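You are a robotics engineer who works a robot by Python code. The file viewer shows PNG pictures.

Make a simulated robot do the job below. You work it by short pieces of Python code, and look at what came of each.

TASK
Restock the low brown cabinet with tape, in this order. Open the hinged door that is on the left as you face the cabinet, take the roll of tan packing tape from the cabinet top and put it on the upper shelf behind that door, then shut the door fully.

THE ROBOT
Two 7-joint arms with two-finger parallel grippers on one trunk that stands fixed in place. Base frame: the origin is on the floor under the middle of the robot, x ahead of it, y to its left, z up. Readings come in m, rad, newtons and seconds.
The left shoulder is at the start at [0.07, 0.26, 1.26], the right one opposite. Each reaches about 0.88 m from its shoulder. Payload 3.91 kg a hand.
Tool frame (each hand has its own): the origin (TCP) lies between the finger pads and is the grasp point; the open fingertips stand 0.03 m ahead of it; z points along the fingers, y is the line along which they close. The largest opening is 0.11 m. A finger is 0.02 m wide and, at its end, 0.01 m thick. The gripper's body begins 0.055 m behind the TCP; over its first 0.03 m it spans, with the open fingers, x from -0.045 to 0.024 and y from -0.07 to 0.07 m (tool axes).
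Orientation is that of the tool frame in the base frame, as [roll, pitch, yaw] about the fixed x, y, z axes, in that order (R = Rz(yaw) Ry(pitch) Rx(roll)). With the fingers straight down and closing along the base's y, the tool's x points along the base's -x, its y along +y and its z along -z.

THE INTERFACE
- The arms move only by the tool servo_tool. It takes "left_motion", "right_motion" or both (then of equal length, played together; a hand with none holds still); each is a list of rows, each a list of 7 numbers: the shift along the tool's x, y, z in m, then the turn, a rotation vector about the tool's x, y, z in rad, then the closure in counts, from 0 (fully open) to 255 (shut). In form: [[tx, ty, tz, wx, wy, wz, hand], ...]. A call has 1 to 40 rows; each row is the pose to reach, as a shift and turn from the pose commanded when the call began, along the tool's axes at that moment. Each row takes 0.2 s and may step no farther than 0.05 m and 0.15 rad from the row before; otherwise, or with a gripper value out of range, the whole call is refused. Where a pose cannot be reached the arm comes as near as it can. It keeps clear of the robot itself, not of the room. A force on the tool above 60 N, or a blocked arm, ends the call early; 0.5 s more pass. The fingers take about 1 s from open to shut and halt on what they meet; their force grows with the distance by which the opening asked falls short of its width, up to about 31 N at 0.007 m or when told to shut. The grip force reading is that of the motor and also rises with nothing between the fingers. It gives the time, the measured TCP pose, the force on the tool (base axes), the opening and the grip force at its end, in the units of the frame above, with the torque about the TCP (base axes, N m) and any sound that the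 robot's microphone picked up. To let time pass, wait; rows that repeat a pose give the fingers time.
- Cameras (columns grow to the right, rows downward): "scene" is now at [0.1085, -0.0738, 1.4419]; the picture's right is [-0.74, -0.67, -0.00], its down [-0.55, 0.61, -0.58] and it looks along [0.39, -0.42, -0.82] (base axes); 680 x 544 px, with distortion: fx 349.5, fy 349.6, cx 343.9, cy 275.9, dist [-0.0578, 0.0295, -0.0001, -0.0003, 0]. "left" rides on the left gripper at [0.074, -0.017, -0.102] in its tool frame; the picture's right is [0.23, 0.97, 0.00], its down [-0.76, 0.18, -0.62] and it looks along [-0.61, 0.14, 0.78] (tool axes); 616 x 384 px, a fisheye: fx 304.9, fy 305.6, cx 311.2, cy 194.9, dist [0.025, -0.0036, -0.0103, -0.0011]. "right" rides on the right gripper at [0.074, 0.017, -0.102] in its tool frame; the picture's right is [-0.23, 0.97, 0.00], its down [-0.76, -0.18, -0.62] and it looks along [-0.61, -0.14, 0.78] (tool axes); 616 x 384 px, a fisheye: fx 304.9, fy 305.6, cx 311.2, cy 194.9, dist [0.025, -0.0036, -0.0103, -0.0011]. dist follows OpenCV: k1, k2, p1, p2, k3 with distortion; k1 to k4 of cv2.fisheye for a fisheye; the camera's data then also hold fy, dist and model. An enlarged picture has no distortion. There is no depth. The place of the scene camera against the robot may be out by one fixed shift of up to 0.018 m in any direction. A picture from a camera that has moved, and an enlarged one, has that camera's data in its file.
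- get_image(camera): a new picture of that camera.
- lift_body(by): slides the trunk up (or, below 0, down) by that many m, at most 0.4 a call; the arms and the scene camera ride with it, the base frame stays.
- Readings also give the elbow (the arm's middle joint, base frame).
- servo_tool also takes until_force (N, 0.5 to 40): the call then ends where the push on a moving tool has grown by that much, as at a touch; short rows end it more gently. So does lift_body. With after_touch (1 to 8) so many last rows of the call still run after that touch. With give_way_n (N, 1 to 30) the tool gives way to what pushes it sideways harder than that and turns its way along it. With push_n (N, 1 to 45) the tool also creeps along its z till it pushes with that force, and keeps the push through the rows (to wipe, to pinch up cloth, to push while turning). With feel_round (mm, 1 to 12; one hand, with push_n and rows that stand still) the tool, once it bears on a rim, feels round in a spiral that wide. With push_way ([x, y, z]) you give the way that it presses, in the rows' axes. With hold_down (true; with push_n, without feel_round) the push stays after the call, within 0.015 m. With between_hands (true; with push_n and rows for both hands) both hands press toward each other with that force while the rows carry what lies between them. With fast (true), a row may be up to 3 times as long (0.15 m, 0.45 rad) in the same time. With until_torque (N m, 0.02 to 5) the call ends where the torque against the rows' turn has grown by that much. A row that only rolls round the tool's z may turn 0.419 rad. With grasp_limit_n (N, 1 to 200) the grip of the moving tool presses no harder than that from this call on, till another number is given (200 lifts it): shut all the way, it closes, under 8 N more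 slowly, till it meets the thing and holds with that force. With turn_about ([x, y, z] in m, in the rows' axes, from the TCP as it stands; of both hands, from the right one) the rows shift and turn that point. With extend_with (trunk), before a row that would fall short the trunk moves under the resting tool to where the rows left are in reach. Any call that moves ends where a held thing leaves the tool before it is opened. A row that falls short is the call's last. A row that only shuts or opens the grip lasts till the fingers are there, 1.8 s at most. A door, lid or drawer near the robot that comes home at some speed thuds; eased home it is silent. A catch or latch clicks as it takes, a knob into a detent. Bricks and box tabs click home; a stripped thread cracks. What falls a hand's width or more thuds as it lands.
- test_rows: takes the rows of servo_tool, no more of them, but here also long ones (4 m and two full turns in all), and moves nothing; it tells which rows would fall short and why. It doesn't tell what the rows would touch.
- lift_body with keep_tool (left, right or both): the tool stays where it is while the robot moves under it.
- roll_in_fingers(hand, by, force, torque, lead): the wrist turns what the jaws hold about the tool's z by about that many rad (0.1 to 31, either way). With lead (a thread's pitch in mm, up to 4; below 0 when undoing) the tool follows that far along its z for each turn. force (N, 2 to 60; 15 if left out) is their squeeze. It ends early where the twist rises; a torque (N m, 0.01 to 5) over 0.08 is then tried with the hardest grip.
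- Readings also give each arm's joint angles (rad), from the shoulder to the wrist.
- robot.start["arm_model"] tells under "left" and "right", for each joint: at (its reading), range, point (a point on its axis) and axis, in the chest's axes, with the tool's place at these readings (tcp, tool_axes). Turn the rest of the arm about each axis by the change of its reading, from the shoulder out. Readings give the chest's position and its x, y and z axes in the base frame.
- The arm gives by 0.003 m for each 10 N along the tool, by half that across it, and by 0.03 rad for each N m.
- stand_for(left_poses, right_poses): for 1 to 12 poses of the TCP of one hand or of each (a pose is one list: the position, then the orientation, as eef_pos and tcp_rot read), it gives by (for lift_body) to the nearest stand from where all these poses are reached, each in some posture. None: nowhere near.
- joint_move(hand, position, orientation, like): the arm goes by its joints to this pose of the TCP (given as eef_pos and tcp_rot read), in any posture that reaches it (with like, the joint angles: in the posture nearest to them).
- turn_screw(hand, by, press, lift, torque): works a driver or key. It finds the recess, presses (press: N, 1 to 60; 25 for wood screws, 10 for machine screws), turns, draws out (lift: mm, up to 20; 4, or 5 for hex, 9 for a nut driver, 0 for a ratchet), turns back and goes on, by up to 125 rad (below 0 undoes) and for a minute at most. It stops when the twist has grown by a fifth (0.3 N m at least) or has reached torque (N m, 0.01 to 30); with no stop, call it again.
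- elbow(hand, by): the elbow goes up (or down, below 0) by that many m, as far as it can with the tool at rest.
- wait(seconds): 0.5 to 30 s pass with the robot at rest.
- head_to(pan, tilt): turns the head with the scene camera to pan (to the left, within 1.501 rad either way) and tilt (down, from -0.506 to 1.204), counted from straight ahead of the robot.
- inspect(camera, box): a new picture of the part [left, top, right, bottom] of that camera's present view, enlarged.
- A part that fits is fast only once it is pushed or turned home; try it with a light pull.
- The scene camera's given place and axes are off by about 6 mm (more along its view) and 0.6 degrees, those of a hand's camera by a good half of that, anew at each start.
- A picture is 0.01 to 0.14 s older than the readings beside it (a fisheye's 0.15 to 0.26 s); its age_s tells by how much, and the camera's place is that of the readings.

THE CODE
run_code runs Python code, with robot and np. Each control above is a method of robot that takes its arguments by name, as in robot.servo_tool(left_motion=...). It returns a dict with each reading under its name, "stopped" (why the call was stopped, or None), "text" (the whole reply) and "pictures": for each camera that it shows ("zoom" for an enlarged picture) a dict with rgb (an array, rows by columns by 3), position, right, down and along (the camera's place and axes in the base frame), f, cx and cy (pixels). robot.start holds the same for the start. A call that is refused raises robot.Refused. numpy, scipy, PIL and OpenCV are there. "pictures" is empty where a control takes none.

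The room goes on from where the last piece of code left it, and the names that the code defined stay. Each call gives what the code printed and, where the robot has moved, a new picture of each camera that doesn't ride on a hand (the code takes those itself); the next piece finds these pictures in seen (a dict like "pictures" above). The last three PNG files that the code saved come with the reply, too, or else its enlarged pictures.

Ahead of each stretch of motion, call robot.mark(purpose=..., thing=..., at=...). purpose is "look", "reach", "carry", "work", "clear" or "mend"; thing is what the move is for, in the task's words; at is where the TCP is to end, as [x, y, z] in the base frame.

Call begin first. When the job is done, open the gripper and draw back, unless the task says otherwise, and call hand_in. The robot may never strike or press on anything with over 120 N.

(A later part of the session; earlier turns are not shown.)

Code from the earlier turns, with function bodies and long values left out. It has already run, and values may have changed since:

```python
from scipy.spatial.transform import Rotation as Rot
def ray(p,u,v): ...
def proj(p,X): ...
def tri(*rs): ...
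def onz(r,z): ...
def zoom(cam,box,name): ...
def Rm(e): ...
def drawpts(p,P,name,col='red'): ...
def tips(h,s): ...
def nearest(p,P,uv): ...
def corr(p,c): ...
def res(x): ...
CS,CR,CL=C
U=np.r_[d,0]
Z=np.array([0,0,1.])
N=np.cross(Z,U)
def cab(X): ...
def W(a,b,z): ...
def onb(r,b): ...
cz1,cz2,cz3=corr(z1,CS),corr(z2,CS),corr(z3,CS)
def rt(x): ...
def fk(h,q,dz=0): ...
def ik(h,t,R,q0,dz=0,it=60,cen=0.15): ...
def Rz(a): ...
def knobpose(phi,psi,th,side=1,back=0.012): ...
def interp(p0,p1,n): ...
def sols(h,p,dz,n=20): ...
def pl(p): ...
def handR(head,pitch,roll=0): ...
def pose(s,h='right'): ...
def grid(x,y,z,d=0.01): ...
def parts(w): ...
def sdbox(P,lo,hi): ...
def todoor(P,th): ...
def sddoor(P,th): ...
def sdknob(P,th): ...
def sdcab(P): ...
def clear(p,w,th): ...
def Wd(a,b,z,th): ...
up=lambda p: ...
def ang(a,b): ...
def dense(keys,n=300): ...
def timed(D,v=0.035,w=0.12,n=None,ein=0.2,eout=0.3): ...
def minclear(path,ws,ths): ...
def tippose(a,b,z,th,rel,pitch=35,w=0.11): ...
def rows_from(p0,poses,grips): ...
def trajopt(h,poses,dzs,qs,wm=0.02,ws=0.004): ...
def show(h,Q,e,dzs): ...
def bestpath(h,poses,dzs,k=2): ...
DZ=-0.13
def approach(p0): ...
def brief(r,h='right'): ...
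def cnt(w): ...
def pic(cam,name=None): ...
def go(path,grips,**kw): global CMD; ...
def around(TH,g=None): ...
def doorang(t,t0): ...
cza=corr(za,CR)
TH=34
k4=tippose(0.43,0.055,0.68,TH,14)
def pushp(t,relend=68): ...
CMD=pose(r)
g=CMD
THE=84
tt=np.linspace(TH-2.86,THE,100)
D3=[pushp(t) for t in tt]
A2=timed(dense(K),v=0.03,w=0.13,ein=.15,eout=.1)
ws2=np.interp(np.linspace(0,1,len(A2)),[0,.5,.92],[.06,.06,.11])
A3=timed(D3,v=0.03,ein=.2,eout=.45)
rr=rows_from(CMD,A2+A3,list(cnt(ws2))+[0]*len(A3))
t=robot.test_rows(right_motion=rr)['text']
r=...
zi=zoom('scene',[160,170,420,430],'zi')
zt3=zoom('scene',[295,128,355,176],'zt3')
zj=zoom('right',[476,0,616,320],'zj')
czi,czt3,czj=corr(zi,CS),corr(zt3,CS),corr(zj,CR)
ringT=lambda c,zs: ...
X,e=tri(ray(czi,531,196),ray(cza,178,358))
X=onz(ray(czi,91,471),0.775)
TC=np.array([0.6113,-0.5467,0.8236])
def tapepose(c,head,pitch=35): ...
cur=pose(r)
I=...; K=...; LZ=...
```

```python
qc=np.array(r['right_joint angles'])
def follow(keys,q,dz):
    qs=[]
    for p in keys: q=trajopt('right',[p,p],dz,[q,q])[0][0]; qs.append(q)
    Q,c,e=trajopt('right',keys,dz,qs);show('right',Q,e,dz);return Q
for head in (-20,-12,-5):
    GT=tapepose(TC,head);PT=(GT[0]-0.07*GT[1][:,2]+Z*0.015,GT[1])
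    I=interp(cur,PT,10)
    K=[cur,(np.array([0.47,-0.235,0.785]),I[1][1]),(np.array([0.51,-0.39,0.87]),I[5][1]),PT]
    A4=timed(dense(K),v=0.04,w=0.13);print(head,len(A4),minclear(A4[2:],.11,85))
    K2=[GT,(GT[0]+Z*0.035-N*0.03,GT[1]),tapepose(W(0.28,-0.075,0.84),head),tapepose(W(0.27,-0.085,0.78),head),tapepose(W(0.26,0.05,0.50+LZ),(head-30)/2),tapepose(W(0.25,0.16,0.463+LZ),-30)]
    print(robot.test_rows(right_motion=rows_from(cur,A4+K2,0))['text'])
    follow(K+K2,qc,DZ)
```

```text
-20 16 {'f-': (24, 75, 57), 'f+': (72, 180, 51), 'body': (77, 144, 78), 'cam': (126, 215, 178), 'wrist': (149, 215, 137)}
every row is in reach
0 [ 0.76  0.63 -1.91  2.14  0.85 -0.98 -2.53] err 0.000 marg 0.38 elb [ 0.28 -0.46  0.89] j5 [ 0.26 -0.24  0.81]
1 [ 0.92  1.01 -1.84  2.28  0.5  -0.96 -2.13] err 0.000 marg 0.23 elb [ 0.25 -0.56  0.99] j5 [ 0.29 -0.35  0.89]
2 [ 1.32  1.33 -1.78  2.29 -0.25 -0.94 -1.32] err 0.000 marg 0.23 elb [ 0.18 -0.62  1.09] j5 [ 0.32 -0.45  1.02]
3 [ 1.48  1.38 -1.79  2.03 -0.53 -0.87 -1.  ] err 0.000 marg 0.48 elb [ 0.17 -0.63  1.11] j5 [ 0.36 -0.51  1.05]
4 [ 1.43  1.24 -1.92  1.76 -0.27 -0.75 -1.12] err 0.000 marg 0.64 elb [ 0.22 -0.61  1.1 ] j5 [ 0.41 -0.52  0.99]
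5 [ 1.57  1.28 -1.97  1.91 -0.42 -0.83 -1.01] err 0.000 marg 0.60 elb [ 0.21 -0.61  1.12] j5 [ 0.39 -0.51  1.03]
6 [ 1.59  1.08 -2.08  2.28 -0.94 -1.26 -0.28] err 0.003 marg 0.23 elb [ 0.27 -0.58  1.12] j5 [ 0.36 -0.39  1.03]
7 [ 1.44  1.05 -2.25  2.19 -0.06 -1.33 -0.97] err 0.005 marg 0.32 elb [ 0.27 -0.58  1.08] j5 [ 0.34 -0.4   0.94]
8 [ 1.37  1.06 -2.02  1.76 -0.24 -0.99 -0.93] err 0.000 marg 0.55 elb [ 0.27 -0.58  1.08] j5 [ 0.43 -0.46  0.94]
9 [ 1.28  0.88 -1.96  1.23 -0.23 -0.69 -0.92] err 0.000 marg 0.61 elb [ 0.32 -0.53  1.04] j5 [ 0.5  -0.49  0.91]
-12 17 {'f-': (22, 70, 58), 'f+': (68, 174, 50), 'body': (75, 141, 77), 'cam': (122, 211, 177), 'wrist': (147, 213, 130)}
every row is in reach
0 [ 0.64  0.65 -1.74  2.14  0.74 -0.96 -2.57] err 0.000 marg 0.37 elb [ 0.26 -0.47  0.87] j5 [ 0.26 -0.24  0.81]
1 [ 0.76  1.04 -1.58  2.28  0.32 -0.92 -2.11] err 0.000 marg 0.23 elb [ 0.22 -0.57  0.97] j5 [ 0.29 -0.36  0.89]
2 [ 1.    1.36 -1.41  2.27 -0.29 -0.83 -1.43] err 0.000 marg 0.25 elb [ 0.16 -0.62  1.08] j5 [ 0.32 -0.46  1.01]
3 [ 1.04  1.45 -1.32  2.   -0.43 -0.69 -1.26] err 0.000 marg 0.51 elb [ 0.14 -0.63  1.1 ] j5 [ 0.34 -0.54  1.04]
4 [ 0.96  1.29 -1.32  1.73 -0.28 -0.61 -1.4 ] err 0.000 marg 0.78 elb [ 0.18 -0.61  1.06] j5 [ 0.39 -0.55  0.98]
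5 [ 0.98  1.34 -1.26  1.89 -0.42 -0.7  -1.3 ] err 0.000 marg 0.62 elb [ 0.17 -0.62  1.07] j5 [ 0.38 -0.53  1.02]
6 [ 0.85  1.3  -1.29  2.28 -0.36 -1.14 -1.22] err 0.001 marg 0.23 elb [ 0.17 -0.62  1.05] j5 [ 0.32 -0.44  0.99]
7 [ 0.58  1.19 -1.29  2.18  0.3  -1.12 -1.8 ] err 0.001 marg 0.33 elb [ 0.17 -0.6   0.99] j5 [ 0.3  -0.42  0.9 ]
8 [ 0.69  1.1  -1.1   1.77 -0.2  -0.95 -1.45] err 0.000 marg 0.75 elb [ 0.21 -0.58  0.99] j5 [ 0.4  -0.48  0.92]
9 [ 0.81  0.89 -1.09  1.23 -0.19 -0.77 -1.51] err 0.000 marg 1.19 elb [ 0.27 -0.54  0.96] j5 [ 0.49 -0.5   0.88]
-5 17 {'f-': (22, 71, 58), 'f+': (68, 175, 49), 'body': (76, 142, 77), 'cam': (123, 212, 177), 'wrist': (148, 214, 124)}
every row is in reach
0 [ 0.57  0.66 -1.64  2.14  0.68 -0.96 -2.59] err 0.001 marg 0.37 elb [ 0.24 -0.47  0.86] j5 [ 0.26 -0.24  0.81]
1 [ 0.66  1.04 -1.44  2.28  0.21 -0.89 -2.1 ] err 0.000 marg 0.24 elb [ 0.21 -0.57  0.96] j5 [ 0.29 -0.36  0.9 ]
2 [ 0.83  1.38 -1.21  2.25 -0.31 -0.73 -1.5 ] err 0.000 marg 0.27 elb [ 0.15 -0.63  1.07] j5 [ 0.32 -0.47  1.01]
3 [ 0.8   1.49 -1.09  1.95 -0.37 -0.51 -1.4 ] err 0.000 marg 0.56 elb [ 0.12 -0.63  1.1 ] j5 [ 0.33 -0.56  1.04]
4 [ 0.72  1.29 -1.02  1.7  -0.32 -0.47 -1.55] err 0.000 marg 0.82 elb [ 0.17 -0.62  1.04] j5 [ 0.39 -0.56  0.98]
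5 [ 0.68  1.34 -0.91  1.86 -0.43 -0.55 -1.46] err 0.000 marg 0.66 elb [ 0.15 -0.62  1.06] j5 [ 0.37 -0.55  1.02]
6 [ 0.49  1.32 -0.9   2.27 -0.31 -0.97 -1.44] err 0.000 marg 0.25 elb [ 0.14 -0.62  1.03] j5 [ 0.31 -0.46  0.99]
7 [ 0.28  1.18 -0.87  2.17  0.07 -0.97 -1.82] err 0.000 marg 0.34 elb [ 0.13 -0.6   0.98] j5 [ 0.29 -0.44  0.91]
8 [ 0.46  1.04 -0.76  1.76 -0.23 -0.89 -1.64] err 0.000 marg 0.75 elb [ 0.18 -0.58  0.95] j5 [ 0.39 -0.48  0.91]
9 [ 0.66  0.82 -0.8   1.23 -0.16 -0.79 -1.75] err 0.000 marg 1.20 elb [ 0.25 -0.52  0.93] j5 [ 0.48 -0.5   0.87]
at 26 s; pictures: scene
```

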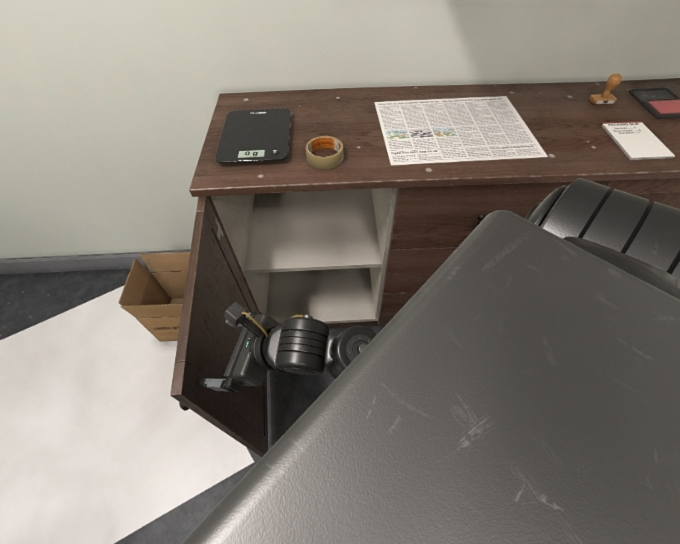

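```python
HD=-14;CMD=cur
GT=tapepose(TC,HD);PT=(GT[0]-0.07*GT[1][:,2]+Z*0.015,GT[1]);I=interp(cur,PT,10)
K=[cur,(np.array([0.47,-0.235,0.785]),I[1][1]),(np.array([0.51,-0.39,0.87]),I[5][1]),PT]
A4=timed(dense(K),v=0.04,w=0.13)
t=robot.test_rows(right_motion=rows_from(cur,A4+[GT],0))['text'];print(t)
if t.startswith('every'):
    robot.mark(purpose='reach',thing='roll of tan packing tape',at=list(map(float,GT[0])))
    r=go(A4,0);pr=pic('right')
    drawpts(corr(pr,CR),ringT(TC,(0.8011,0.8308))+tips('right',r),'right')
    zt3=zoom('scene',[280,90,420,202],'zt3');drawpts(corr(zt3,CS),ringT(TC,(0.8011,0.8308))+tips('right',r),'zt3')
```

```text
every row is in reach
stopped: None t 30.9 pos [0.5458, -0.5282, 0.8846] cab [0.3333 0.0334 0.8846] F [0.1, 0.2, 0.7] T [-0.02, 0.0, 0.01] w 0.11 gf 0.2 q [0.246, 1.244, -0.251, 2.019, -0.744, -0.805, -1.33] elb [0.1321, -0.6163, 1.0124] chest [0.0015, -0.007, 1.1319]
  > right joints allow a turn about the tool's z of: [4.712, -1.745]
  > stops so far: 1
  off [-0.0003  0.0022 -0.001 ] 0.0044
zt3 (545, 680, 3)
at 31 s; pictures: scene, right.png, zt3.png
```

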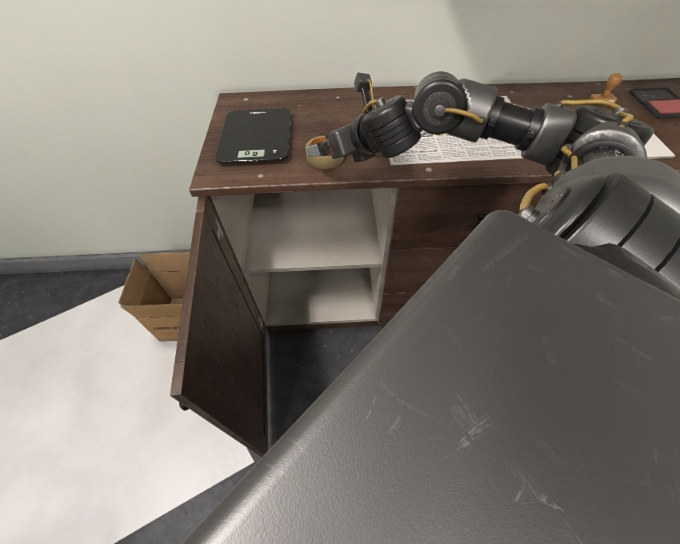

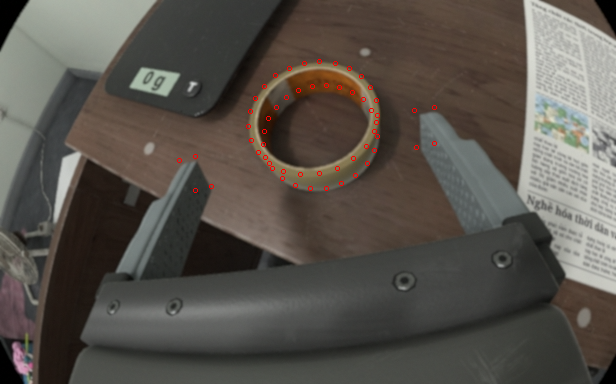

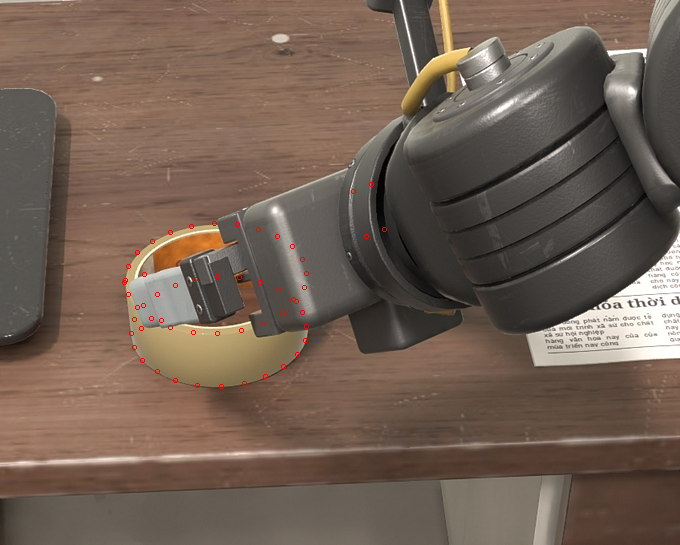

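```python
CMD=pose(r);TC=np.array([0.6112,-0.5475,0.8240]);GT=tapepose(TC,HD)
P=timed(dense([CMD,GT]),v=0.022,ein=.3,eout=.6)
robot.mark(purpose='reach',thing='roll of tan packing tape',at=list(map(float,GT[0])))
r=go(P+[GT],[0]*len(P)+[255],grasp_limit_n=22);pr=pic('right');zt3=zoom('scene',[280,100,400,196],'zt3');rG=r;prG=pr
```

```text
stopped: None t 33.9 pos [0.6024, -0.5459, 0.8303] cab [0.3055 0.0858 0.8303] F [1.0, -0.3, 0.2] T [-0.02, -0.02, 0.0] w 0.0851 gf 21.2 q [0.339, 1.068, -0.344, 1.74, -0.548, -0.747, -1.67] elb [0.1634, -0.5853, 0.96] chest [0.0001, -0.0077, 1.1309]
  > right joints allow a turn about the tool's z of: [6.283, -1.571]
  > stops so far: 1
  off [ 0.0007 -0.0008 -0.0006] 0.0055
zt3 (545, 680, 3)
at 34 s; pictures: scene, right.png, zt3.png
```

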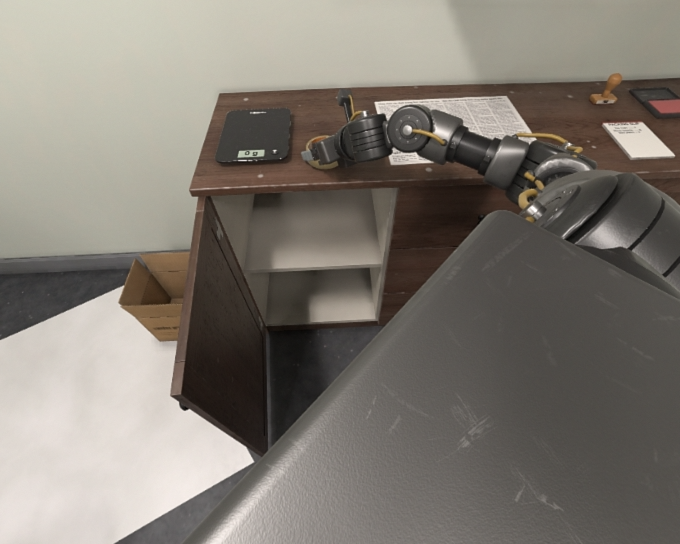

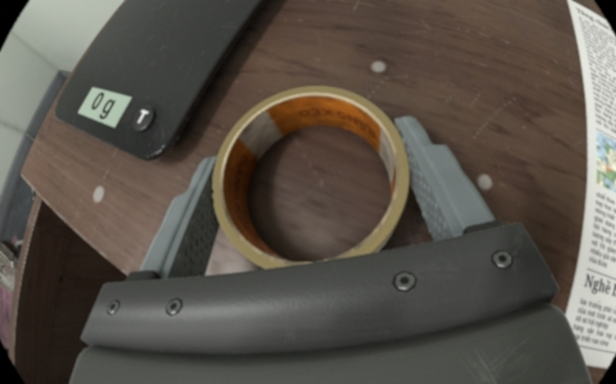

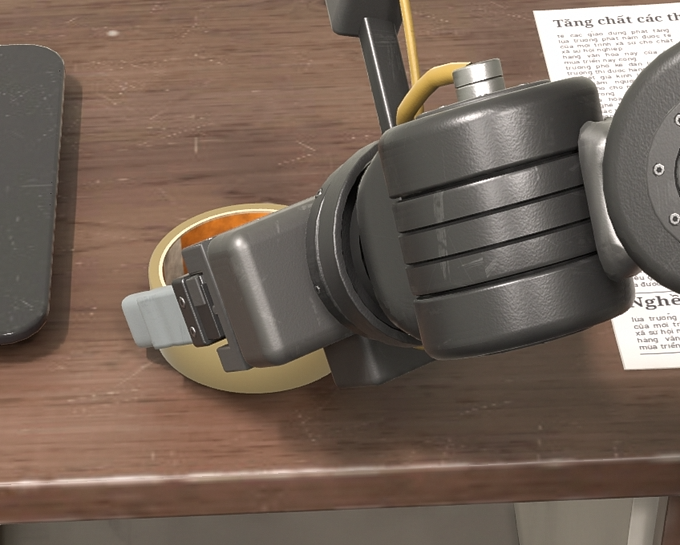

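```python
LZ=0.25
K=[GT,(GT[0]+Z*0.028-N*0.012,GT[1]),tapepose(W(0.285,0.0,0.868),HD),tapepose(W(0.27,-0.075,0.838),HD),tapepose(W(0.265,-0.085,0.765),HD)]
A5=timed(dense(K),v=0.03,ein=.3,eout=.25)
for p in A5: print(cab(p[0]+0.012*p[1][:,2]).round(3))
print(minclear(A5[2:]+[(A5[-1][0]-Z*d,A5[-1][1]) for d in (.03,.06,.09,.12,.15)],0.086,85))
KI=[tapepose(W(0.245,0.03,0.505+LZ),-24),tapepose(W(0.22,0.15,0.463+LZ),-36)]
t=robot.test_rows(right_motion=rows_from(CMD,A5+KI,255))['text'];print(t)
if t.startswith('every'):
    robot.mark(purpose='carry',thing='roll of tan packing tape',at=list(map(float,KI[-1][0]-Z*LZ)))
    r=go(A5,255)
    if r['stopped'] is None and r['right_grip_width']>0.08 and cab(r['right_eef_pos'])[1]<-0.08:
        r=robot.lift_body(by=-LZ);brief(r);CMD=pose(r)
    pr=pic('right')
```

```text
[0.3   0.092 0.828]
[0.301 0.088 0.838]
[0.3   0.079 0.855]
[0.296 0.057 0.867]
[0.291 0.028 0.87 ]
[ 0.285 -0.001  0.868]
[ 0.279 -0.029  0.863]
[ 0.274 -0.057  0.854]
[ 0.269 -0.078  0.834]
[ 0.267 -0.085  0.806]
[ 0.266 -0.086  0.783]
[ 0.265 -0.085  0.77 ]
[ 0.265 -0.085  0.765]
{'f-': (167, 302, 34), 'f+': (253, 401, 34), 'body': (175, 273, 54), 'cam': (222, 350, 73), 'wrist': (228, 302, 95)}
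every row is in reach
stopped: None t 37.7 pos [0.5016, -0.3956, 0.7715] cab [ 0.2716 -0.092   0.7715] F [-0.3, 0.1, -0.6] T [-0.04, -0.01, 0.01] w 0.0851 gf 21.3 q [-0.03, 0.784, -0.403, 2.152, 0.22, -1.133, -2.342] elb [0.0908, -0.5156, 0.8542] chest [-0.0, -0.0076, 1.1312]
  > right joints allow a turn about the tool's z of: [3.84, -0.873]
  > stops so far: 1
  off [-0.     -0.002  -0.0004] 0.0053
stopped: None t 41.4 pos [0.5025, -0.3934, 0.5216] cab [ 0.2694 -0.0929  0.5216] F [0.0, 0.3, -0.2] T [0.0, -0.01, 0.03] w 0.0851 gf 20.8 q [-0.031, 0.782, -0.398, 2.15, 0.216, -1.131, -2.342] elb [0.0934, -0.518, 0.6034] chest [-0.0004, -0.0062, 0.8818]
  > stops so far: 1
at 41 s; pictures: scene, right.png
```

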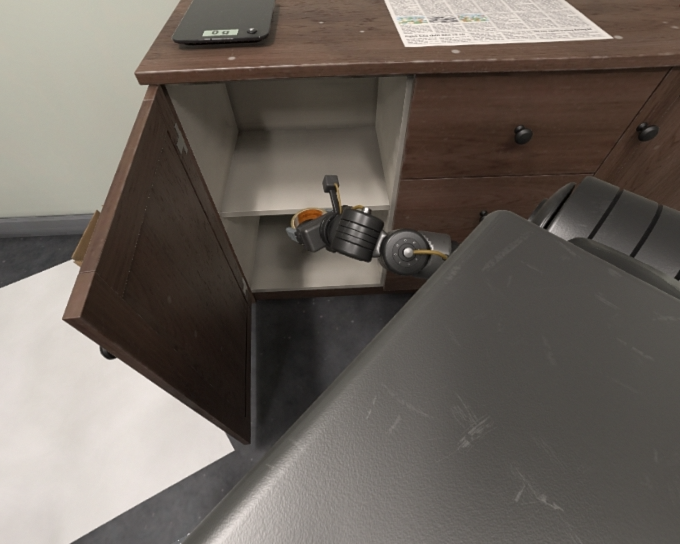

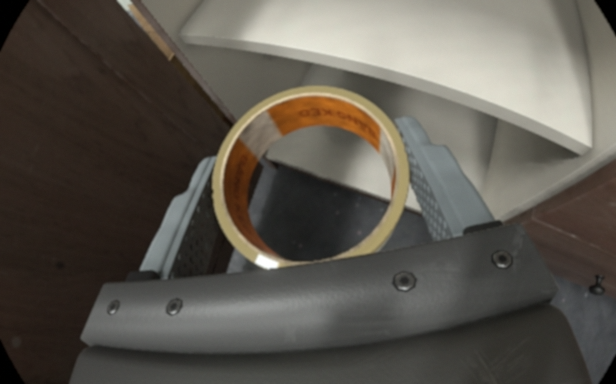

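```python
zi2=zoom('scene',[205,110,415,278],'zi2');zl2=zoom('right',[150,0,230,80],'zl2');zr2=zoom('right',[536,110,616,190],'zr2')
```

```text
zi2 (545, 680, 3)
zl2 (616, 616, 3)
zr2 (616, 616, 3)
at 41 s; pictures: zi2.png, zl2.png, zr2.png
```

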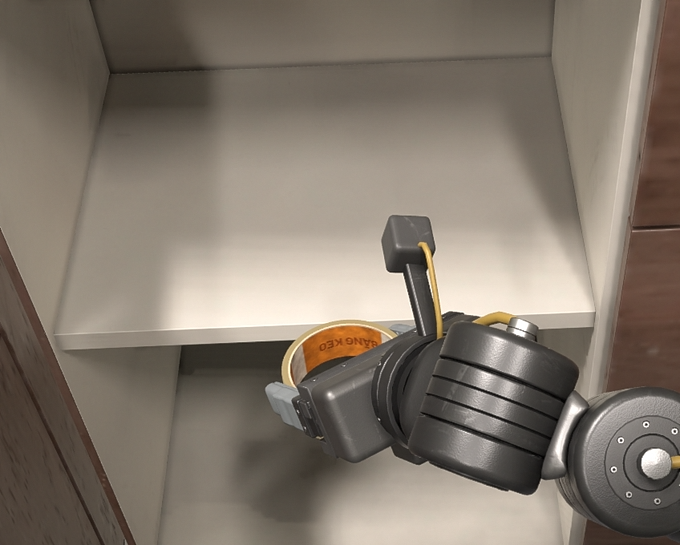

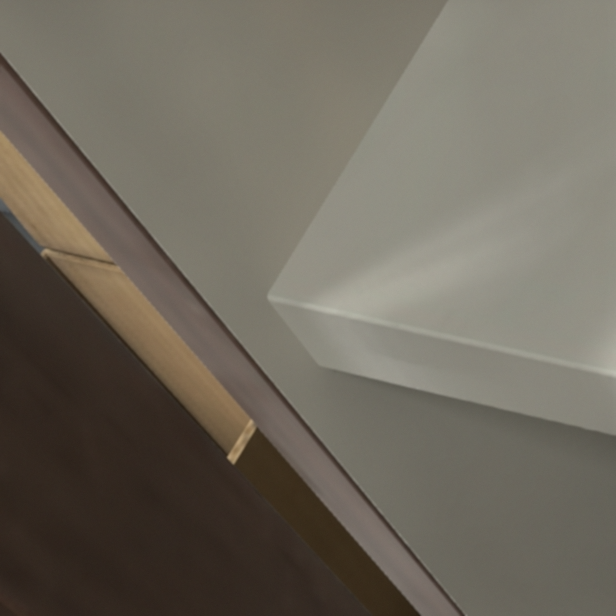

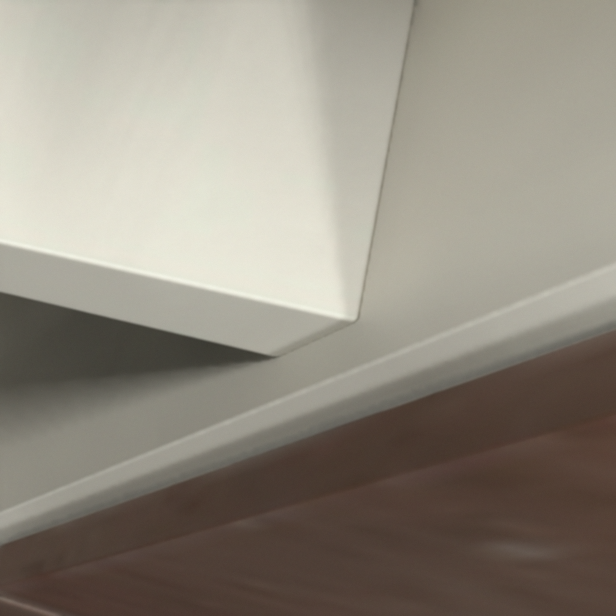

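```python
czi2,czl2,czr2=corr(zi2,CS),corr(zl2,CR),corr(zr2,CR)
X1,e=tri(ray(czi2,54,336),ray(czl2,268,297));print(cab(X1),e)
X2,e=tri(ray(czi2,595,312),ray(czr2,356,319));print(cab(X2),e)
ZS=(X1[2]+X2[2])/2
hz=TC[2]-0.8015
PL=tapepose(W(0.22,0.15,ZS+hz),-34)
K=[CMD,tapepose(W(0.242,0.035,ZS+hz+0.05),-24),tapepose(W(0.224,0.128,ZS+hz+0.028),-32),(PL[0]+Z*0.008,PL[1])]
A6=timed(dense(K),v=0.03,ein=.25,eout=.45);print(len(A6),minclear(A6,0.086,85))
print(robot.test_rows(right_motion=rows_from(CMD,A6+[PL],255))['text'])
q=np.array(r['right_joint angles'])
for p in A6:
    q,e,m=ik('right',*p,q,-0.38,cen=0);J=fk('right',q,-0.38)[2]
    L=np.vstack([np.linspace(J[i],J[i+1],15) for i in (1,2,3,4)])
    print(cab(p[0]).round(3),q.round(2),cab(J[3]).round(2),cab(J[4]).round(2),round(sdcab(L).min(),3))
```

```text
[0.0264 0.0426 0.4353] [0.0008, 0.0008]
[0.4559 0.0445 0.436 ] [0.0007, 0.0007]
13 {'f-': (152, 319, 221), 'f+': (249, 414, 140), 'body': (136, 282, 122), 'cam': (201, 344, 87), 'wrist': (165, 303, 116)}
every row is in reach
[ 0.269 -0.088  0.521] [-0.02  0.79 -0.38  2.13  0.15 -1.11 -2.27] [ 0.65 -0.29  0.61] [ 0.42 -0.24  0.61] 0.257
[ 0.266 -0.075  0.521] [ 0.01  0.79 -0.37  2.09  0.1  -1.11 -2.24] [ 0.64 -0.29  0.61] [ 0.42 -0.23  0.61] 0.247
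[ 0.261 -0.053  0.519] [ 0.05  0.77 -0.35  2.03  0.05 -1.11 -2.2 ] [ 0.63 -0.28  0.6 ] [ 0.41 -0.21  0.61] 0.231
[ 0.256 -0.024  0.518] [ 0.12  0.75 -0.34  1.94  0.01 -1.1  -2.18] [ 0.61 -0.27  0.6 ] [ 0.4  -0.19  0.61] 0.212
[0.25  0.005 0.516] [ 0.18  0.72 -0.34  1.84 -0.01 -1.09 -2.17] [ 0.6  -0.26  0.6 ] [ 0.38 -0.16  0.61] 0.196
[0.244 0.034 0.515] [ 0.25  0.7  -0.34  1.74 -0.02 -1.07 -2.18] [ 0.57 -0.25  0.6 ] [ 0.37 -0.14  0.61] 0.183
[0.238 0.063 0.512] [ 0.33  0.67 -0.35  1.62 -0.01 -1.05 -2.19] [ 0.55 -0.24  0.6 ] [ 0.36 -0.12  0.61] 0.172
[0.232 0.089 0.507] [ 0.4   0.65 -0.38  1.5   0.01 -1.01 -2.21] [ 0.53 -0.23  0.61] [ 0.34 -0.1   0.61] 0.165
[0.228 0.11  0.498] [ 0.45  0.62 -0.41  1.39  0.04 -0.97 -2.22] [ 0.52 -0.23  0.61] [ 0.33 -0.08  0.6 ] 0.162
[0.225 0.124 0.489] [ 0.5   0.6  -0.43  1.29  0.07 -0.93 -2.23] [ 0.5  -0.22  0.61] [ 0.32 -0.07  0.59] 0.162
[0.223 0.133 0.48 ] [ 0.52  0.59 -0.45  1.22  0.09 -0.9  -2.23] [ 0.49 -0.22  0.61] [ 0.32 -0.07  0.59] 0.162
[0.222 0.139 0.475] [ 0.54  0.57 -0.46  1.17  0.1  -0.88 -2.23] [ 0.48 -0.22  0.62] [ 0.31 -0.06  0.58] 0.163
[0.222 0.14  0.473] [ 0.55  0.57 -0.46  1.16  0.1  -0.87 -2.23] [ 0.48 -0.22  0.62] [ 0.31 -0.06  0.58] 0.163
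at 41 s; pictures: scene
```

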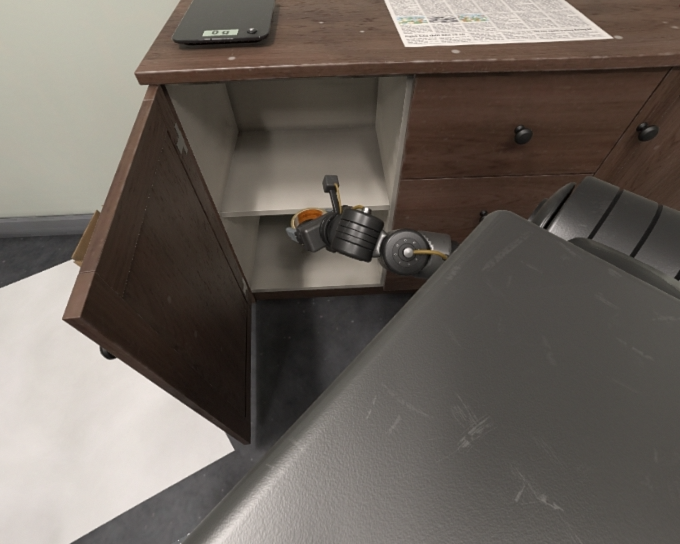

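```python
robot.mark(purpose='carry',thing='roll of tan packing tape, onto the upper shelf',at=list(map(float,PL[0])))
r=go(A6,255)
if r['stopped'] is None:
    c=CMD
    r=go([(c[0]-Z*d,c[1]) for d in (0.003,0.006,0.008,0.010,0.012,0.014)],255,until_force=2.5)
pr=pic('right');zi3=zoom('scene',[250,120,390,232],'zi3')
```

```text
stopped: None t 45.0 pos [0.6979, -0.5272, 0.4721] cab [0.2244 0.1396 0.4721] F [-0.7, 0.3, -1.5] T [0.02, 0.0, 0.01] w 0.0851 gf 20.9 q [0.539, 0.574, -0.466, 1.176, 0.108, -0.881, -2.236] elb [0.2592, -0.4534, 0.6156] chest [-0.0004, -0.0063, 0.8818]
  > right joints allow a turn about the tool's z of: [6.283, -2.618]
  > stops so far: 1
  off [-0.0023 -0.0012 -0.0009] 0.0046
stopped: stopped in row 5 (right hand): the force on the tool changed by as much as was asked; the commanded pose now lies on the row's line, as far along as the tool got t 46.6 pos [0.6974, -0.5291, 0.4658] cab [0.2261 0.1406 0.4658] F [-0.8, 0.5, 0.5] T [0.0, 0.01, 0.01] w 0.0851 gf 20.8 q [0.539, 0.571, -0.475, 1.157, 0.115, -0.862, -2.232] elb [0.2577, -0.452, 0.6123] chest [-0.0004, -0.0062, 0.8818]
  > right joints allow a turn about the tool's z of: [6.283, -2.618]
  > stops so far: 1
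  > stopped in row 5 (right hand): the force on the tool changed by as much as was asked; the commanded pose now lies on the row's line, as far along as the tool got
  off [-0.0028 -0.0031  0.0068] 0.0025
zi3 (545, 680, 3)
at 47 s; pictures: scene, right.png, zi3.png
```

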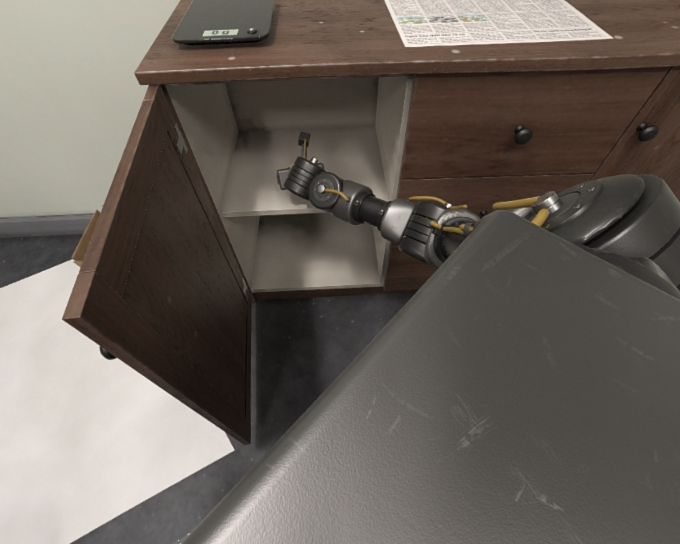

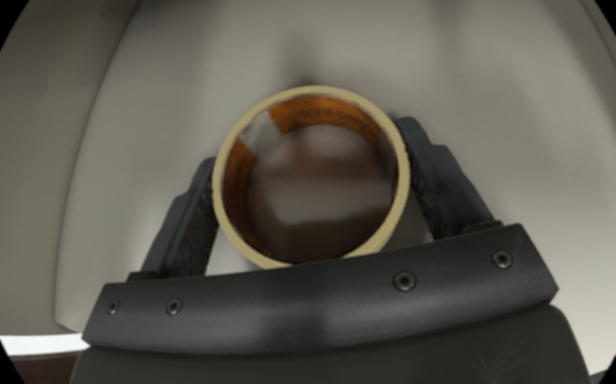

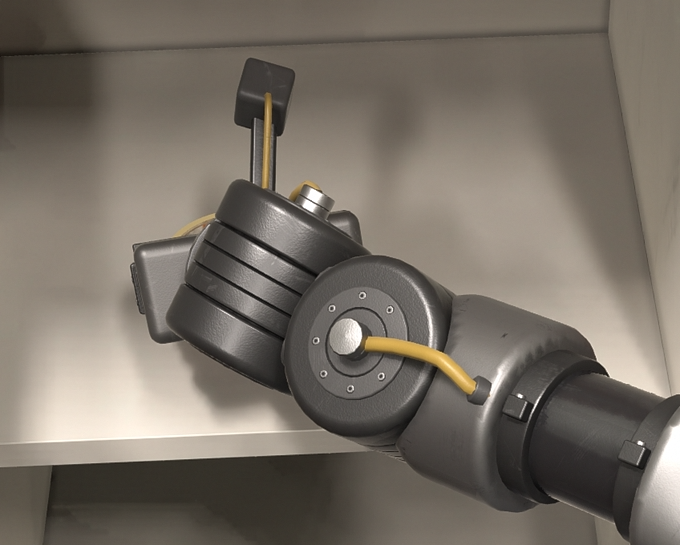

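```python
TIP=np.array([[x,y,0.029] for x in(-.009,.009) for y in (-.009,.009)]+[[x,y,z] for x in(-.011,.011) for y in (-.015,.015) for z in (0.008,0)])
def closep(th,ac,R,gap=0.0,zc=0.738):
    n=Rz(-np.radians(th))@N; t=Wd(ac,0.014,zc,th)-0.03*R[:,2]
    b=todoor(TIP@R.T+t,th)[:,1].max()
    return t-n*(b-0.014+gap),R
def plan(ac,h0,h1,p0,p1,lift,ex=1.0):
    Rf=lambda th:handR(h1+(h0-h1)*min(th,85)/85,p0+(p1-p0)*(1-min(th,85)/85)**ex)
    out=[(CMD[0]-CMD[1][:,2]*0.06+Z*0.012,CMD[1]),(W(0.245,-0.03,0.56),handR(-18,38))]
    rise=[(W(0.22,-0.12,0.70),handR(-5,50)),(W(0.14,-0.22,0.835),handR(h0/2,70)),(closep(85,ac,Rf(85),0.0)[0]+Z*0.085,handR(h0,p0-4)),(closep(85,ac,Rf(85),0.03)[0]+Z*0.04,Rf(85)),closep(85,ac,Rf(85),0.02)]
    sw=[closep(t,ac,Rf(t)) for t in (85,70,55,40,25,12,0)]
    dzs=[0,0,lift*.6]+[lift]*(len(rise)-1+len(sw))
    return out+rise+sw,dzs
for lift in (0,0.15,0.25):
  for ac in (0.30,0.37):
    for h0,h1,p0,p1 in [(-20,-25,88,50),(15,-25,90,50),(40,-20,90,50)]:
        K,dzs=plan(ac,h0,h1,p0,p1,lift,1.5)
        print(lift,ac,h0,robot.test_rows(right_motion=rows_from(CMD,[(p[0]-Z*d,p[1]) for p,d in zip(K,dzs)],0))['text'][:150])
```

```text
0 0.3 -20 every row is in reach
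0 0.3 15 every row is in reach
0 0.3 40 every row is in reach
0 0.37 -20 right hand would fall short: row 12 (row 12: joint 3, 4 at its end (1 is at the shoulder); short by 0.073 m and 0.122 rad; another posture of the arm 
0 0.37 15 every row is in reach
0 0.37 40 every row is in reach
0.15 0.3 -20 every row is in reach
0.15 0.3 15 every row is in reach
0.15 0.3 40 every row is in reach
0.15 0.37 -20 every row is in reach
0.15 0.37 15 every row is in reach
0.15 0.37 40 every row is in reach
0.25 0.3 -20 every row is in reach
0.25 0.3 15 every row is in reach
0.25 0.3 40 every row is in reach
0.25 0.37 -20 every row is in reach
0.25 0.37 15 every row is in reach
0.25 0.37 40 every row is in reach
at 47 s; pictures: scene
```

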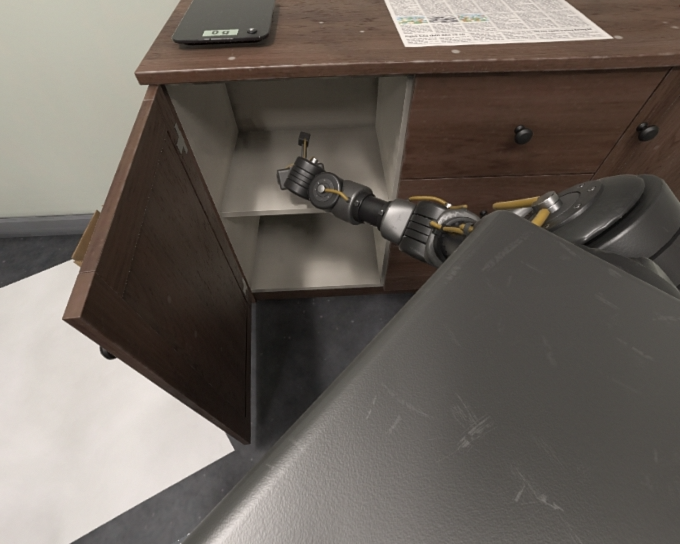

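```python
c=CMD
K=[c,(c[0]-c[1][:,2]*0.06+Z*0.012,c[1]),(W(0.24,-0.04,0.57),handR(-18,38))]
A7=timed(dense(K),v=0.035,ein=.4,eout=.3);print(len(A7),minclear(A7,.11,85))
robot.mark(purpose='clear',thing='roll of tan packing tape',at=list(map(float,K[-1][0])))
r=go([c],0)
if r['right_grip_width']>0.105:
    CMD=pose(r);r=go(A7,0)
pr=pic('right');zi3=zoom('scene',[220,110,400,254],'zi3')
```

```text
10 {'f-': (132, 320, 185), 'f+': (243, 430, 133), 'body': (140, 282, 126), 'cam': (193, 358, 47), 'wrist': (170, 292, 112)}
stopped: None t 47.3 pos [0.6977, -0.5288, 0.4658] cab [0.2257 0.1406 0.4658] F [-1.1, -0.8, 0.5] T [0.02, -0.03, 0.03] w 0.11 gf 0.0 q [0.539, 0.571, -0.475, 1.155, 0.113, -0.862, -2.231] elb [0.2577, -0.452, 0.6123] chest [-0.0004, -0.0062, 0.8818]
  > right joints allow a turn about the tool's z of: [6.283, -2.618]
  > stops so far: 1
  off [0.0003 0.0003 0.    ] 0.0016
stopped: None t 50.4 pos [0.5614, -0.4077, 0.5683] cab [ 0.2375 -0.0413  0.5683] F [0.0, 0.1, -0.8] T [0.01, 0.0, 0.02] w 0.11 gf 0.1 q [0.168, 0.414, 0.084, 2.054, -0.524, -1.34, -2.236] elb [0.1564, -0.4152, 0.5441] chest [0.0007, -0.0052, 0.883]
  > right joints allow a turn about the tool's z of: [3.142, -1.92]
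  > stops so far: 1
  off [ 0.0008  0.0027 -0.0017] 0.0108
zi3 (545, 680, 3)
at 50 s; pictures: scene, right.png, zi3.png
```

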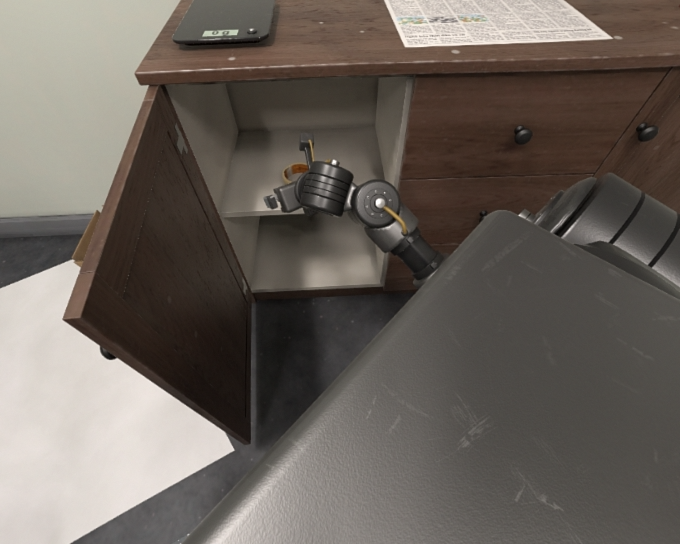

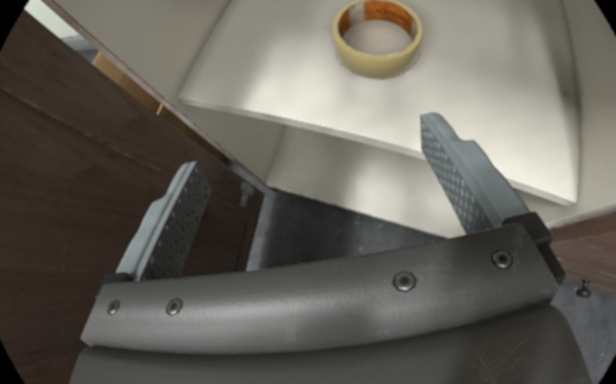

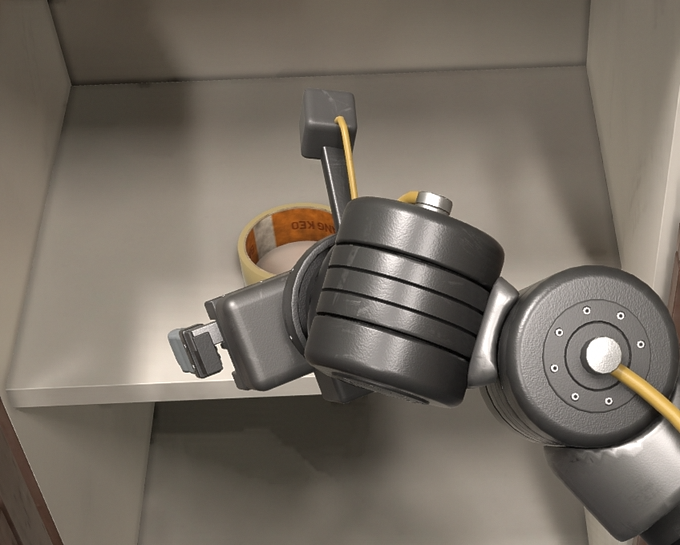

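```python
sc=corr(seen['scene'],CS);X=onz(ray(sc,63,319),0.775);print('door',doorang(X,W(0.4646,0.0144,0)))
print('door top',cab(tri(ray(sc,63,319),ray(czi,91,471))[0]))
print('rail',[cab(onb(ray(cz1,*uv),0.014)) for uv in [(240,172),(678,153)]],cab(onb(ray(cz2,190,140),0.014)),'top underside',cab(onb(ray(cz1,400,101),0.0)))
CMD=pose(r);AC=0.31
def mk(h0,lift=0):
    Rf=lambda th:handR(-25+(h0+25)*min(th,85)/85,90-42*(1-min(th,85)/85)**1.5)
    hook=closep(85,AC,Rf(85),0.02)
    K=[CMD,(W(0.215,-0.125,0.70),handR(-5,52)),(W(0.135,-0.215,0.835),handR(h0/2,72)),(closep(85,AC,Rf(85),0.0)[0]+Z*0.078,handR(h0,86)),(closep(85,AC,Rf(85),0.024)[0]+Z*0.04,Rf(85)),hook]
    A8=timed(dense(K),v=0.038,w=0.12,ein=.2,eout=.35)
    sw=[closep(t,AC,Rf(t)) for t in np.linspace(85,0,14)]
    return Rf,K,A8,sw
for h0 in (0,10,20,30):
    Rf,K,A8,sw=mk(h0)
    print(h0,len(A8),minclear(A8,np.interp(np.arange(len(A8)),[0,10],[.11,0]),85))
    print(robot.test_rows(right_motion=rows_from(CMD,A8+sw,0))['text'][:200])
Rf,K,A8,sw=mk(15);print(minclear(sw,0,np.linspace(85,0,14)))
Q=follow(K+sw[1::2],np.array(r['right_joint angles']),-0.38)
```

```text
door (np.float64(84.77619882469861), np.float64(0.00271859041267708))
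door top [ 0.0508 -0.4404  0.7723]
rail [array([0.0636, 0.014 , 0.7206]), array([0.2738, 0.014 , 0.7212])] [0.4089 0.014  0.7221] top underside [ 0.1523 -0.      0.7812]
0 21 {'f-': (30, 114, 151), 'f+': (18, 119, 113), 'body': (45, 153, 87), 'cam': (86, 235, 41), 'wrist': (110, 221, 122)}
every row is in reach
10 21 {'f-': (28, 114, 151), 'f+': (18, 120, 113), 'body': (45, 150, 87), 'cam': (92, 232, 41), 'wrist': (110, 221, 122)}
every row is in reach
20 21 {'f-': (26, 114, 151), 'f+': (18, 121, 113), 'body': (45, 148, 87), 'cam': (99, 227, 41), 'wrist': (110, 221, 122)}
every row is in reach
30 21 {'f-': (24, 115, 151), 'f+': (18, 123, 113), 'body': (45, 148, 87), 'cam': (105, 222, 41), 'wrist': (110, 221, 122)}
every row is in reach
{'f-': (1, 114, 9), 'f+': (-1, 112, 5), 'body': (16, 101, 14), 'cam': (81, 193, 61), 'wrist': (90, 174, 85)}
0 [ 1.57  1.   -2.09  2.04 -0.65 -1.08 -0.57] err 0.000 marg 0.47 elb [ 0.3  -0.56  0.86] j5 [ 0.41 -0.4   0.75]
1 [ 2.12  0.86 -2.19  2.31 -1.12 -0.52 -0.13] err 0.001 marg 0.20 elb [ 0.31 -0.53  1.  ] j5 [ 0.39 -0.33  0.93]
2 [ 2.45  0.51 -2.13  2.04 -1.08  0.33 -0.22] err 0.000 marg 0.39 elb [ 0.3  -0.42  1.13] j5 [ 0.41 -0.22  1.08]
3 [ 2.37  0.09 -2.16  1.55 -1.05  0.74 -0.39] err 0.000 marg 0.41 elb [ 0.35 -0.27  1.14] j5 [ 0.47 -0.08  1.09]
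4 [ 2.27  0.   -2.19  1.42 -1.07  0.78 -0.44] err 0.000 marg 0.38 elb [ 0.37 -0.23  1.11] j5 [ 0.51 -0.05  1.05]
5 [ 2.2   0.03 -2.17  1.48 -1.05  0.67 -0.39] err 0.000 marg 0.40 elb [ 0.39 -0.25  1.09] j5 [ 0.51 -0.06  1.02]
6 [ 2.25  0.17 -2.14  1.73 -1.03  0.58 -0.25] err 0.000 marg 0.42 elb [ 0.37 -0.3   1.1 ] j5 [ 0.48 -0.1   1.02]
7 [ 2.31  0.36 -2.13  2.   -1.03  0.43 -0.08] err 0.000 marg 0.43 elb [ 0.35 -0.37  1.11] j5 [ 0.43 -0.17  1.02]
8 [ 2.37  0.55 -2.16  2.21 -1.08  0.29  0.01] err 0.000 marg 0.31 elb [ 0.32 -0.43  1.11] j5 [ 0.39 -0.23  1.02]
9 [ 2.43  0.73 -2.22  2.32 -1.15  0.14  0.02] err 0.000 marg 0.20 elb [ 0.28 -0.49  1.09] j5 [ 0.37 -0.29  1.02]
10 [ 2.47  0.9  -2.27  2.34 -1.23 -0.02 -0.04] err 0.001 marg 0.18 elb [ 0.24 -0.54  1.07] j5 [ 0.36 -0.34  1.01]
11 [ 2.45  1.03 -2.3   2.27 -1.29 -0.21 -0.12] err 0.001 marg 0.18 elb [ 0.22 -0.57  1.03] j5 [ 0.36 -0.39  1.  ]
12 [ 2.36  1.11 -2.28  2.15 -1.27 -0.43 -0.21] err 0.000 marg 0.20 elb [ 0.22 -0.59  1.  ] j5 [ 0.39 -0.43  0.97]
at 50 s; pictures: scene
```

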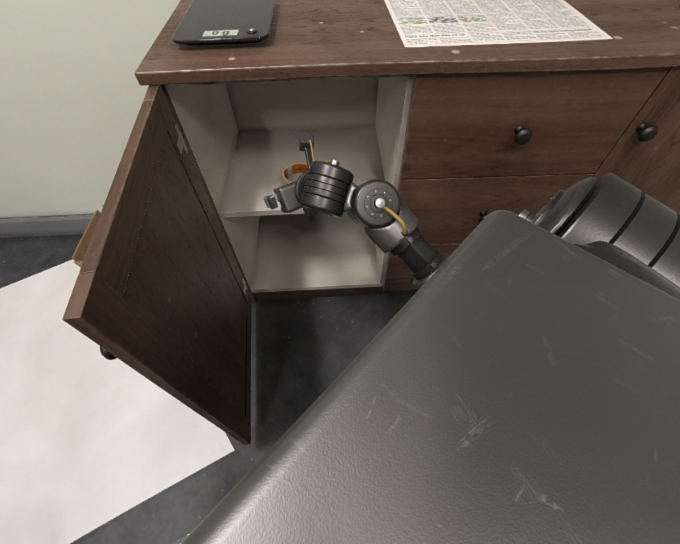

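```python
h0=10;Rf,K,A8,sw=mk(h0)
def mkR(h1,p1): return lambda th:handR(h1+(h0-h1)*min(max(th,0),85)/85,90-(90-p1)*(1-min(max(th,0),85)/85)**1.6)
for h1,p1 in [(-25,42),(-32,42),(-38,42),(-32,38),(-25,36)]:
    Rf=mkR(h1,p1);tt=np.linspace(85,0,16);sw=[closep(t,AC,Rf(t),zc=0.733+0.005*t/85) for t in tt]
    print(h1,p1,minclear(sw,0,tt),robot.test_rows(right_motion=rows_from(CMD,A8+sw,0))['text'][:200])
robot.mark(purpose='reach',thing='outer face of the left hinged door',at=list(map(float,A8[-1][0])))
r=go(A8,np.interp(np.arange(len(A8)),[0,8],[20,245]));pr=pic('right');pic('left')
```

```text
-25 42 {'f-': (1, 113, 16), 'f+': (-1, 108, 12), 'body': (9, 89, 13), 'cam': (79, 182, 55), 'wrist': (85, 163, 85)} every row is in reach
-32 42 {'f-': (0, 113, 15), 'f+': (-1, 110, 13), 'body': (14, 95, 21), 'cam': (79, 184, 59), 'wrist': (87, 169, 91)} every row is in reach
-38 42 {'f-': (0, 113, 15), 'f+': (-1, 110, 14), 'body': (15, 99, 29), 'cam': (79, 186, 61), 'wrist': (89, 173, 94)} every row is in reach
-32 38 {'f-': (0, 113, 17), 'f+': (-1, 108, 15), 'body': (12, 90, 25), 'cam': (79, 180, 60), 'wrist': (85, 164, 94)} every row is in reach
-25 36 {'f-': (1, 113, 19), 'f+': (-1, 106, 15), 'body': (5, 80, 17), 'cam': (79, 176, 56), 'wrist': (81, 155, 89)} every row is in reach
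stopped: None t 51.7 pos [0.5469, -0.3874, 0.6077] cab [ 0.2336 -0.0659  0.6077] F [0.1, -0.7, 0.1] T [0.03, 0.02, 0.04] w 0.0679 gf 0.1 q [0.431, -0.215, 0.731, 2.159, -0.89, -1.614, -2.843] elb [0.2464, -0.2033, 0.5517] chest [-0.0004, -0.0053, 0.8813]
  > right hand out of reach, approached as far as the arm can: row 4 (row 4: the arm would meet the robot's body; short by 0.024 m and 0.052 rad)
  > right joints allow a turn about the tool's z of: [6.283, -0.175]
  > stops so far: 1
  off [-0.0098 -0.3234 -0.1603] 0.9284
at 52 s; pictures: scene, right.png, left.png
```

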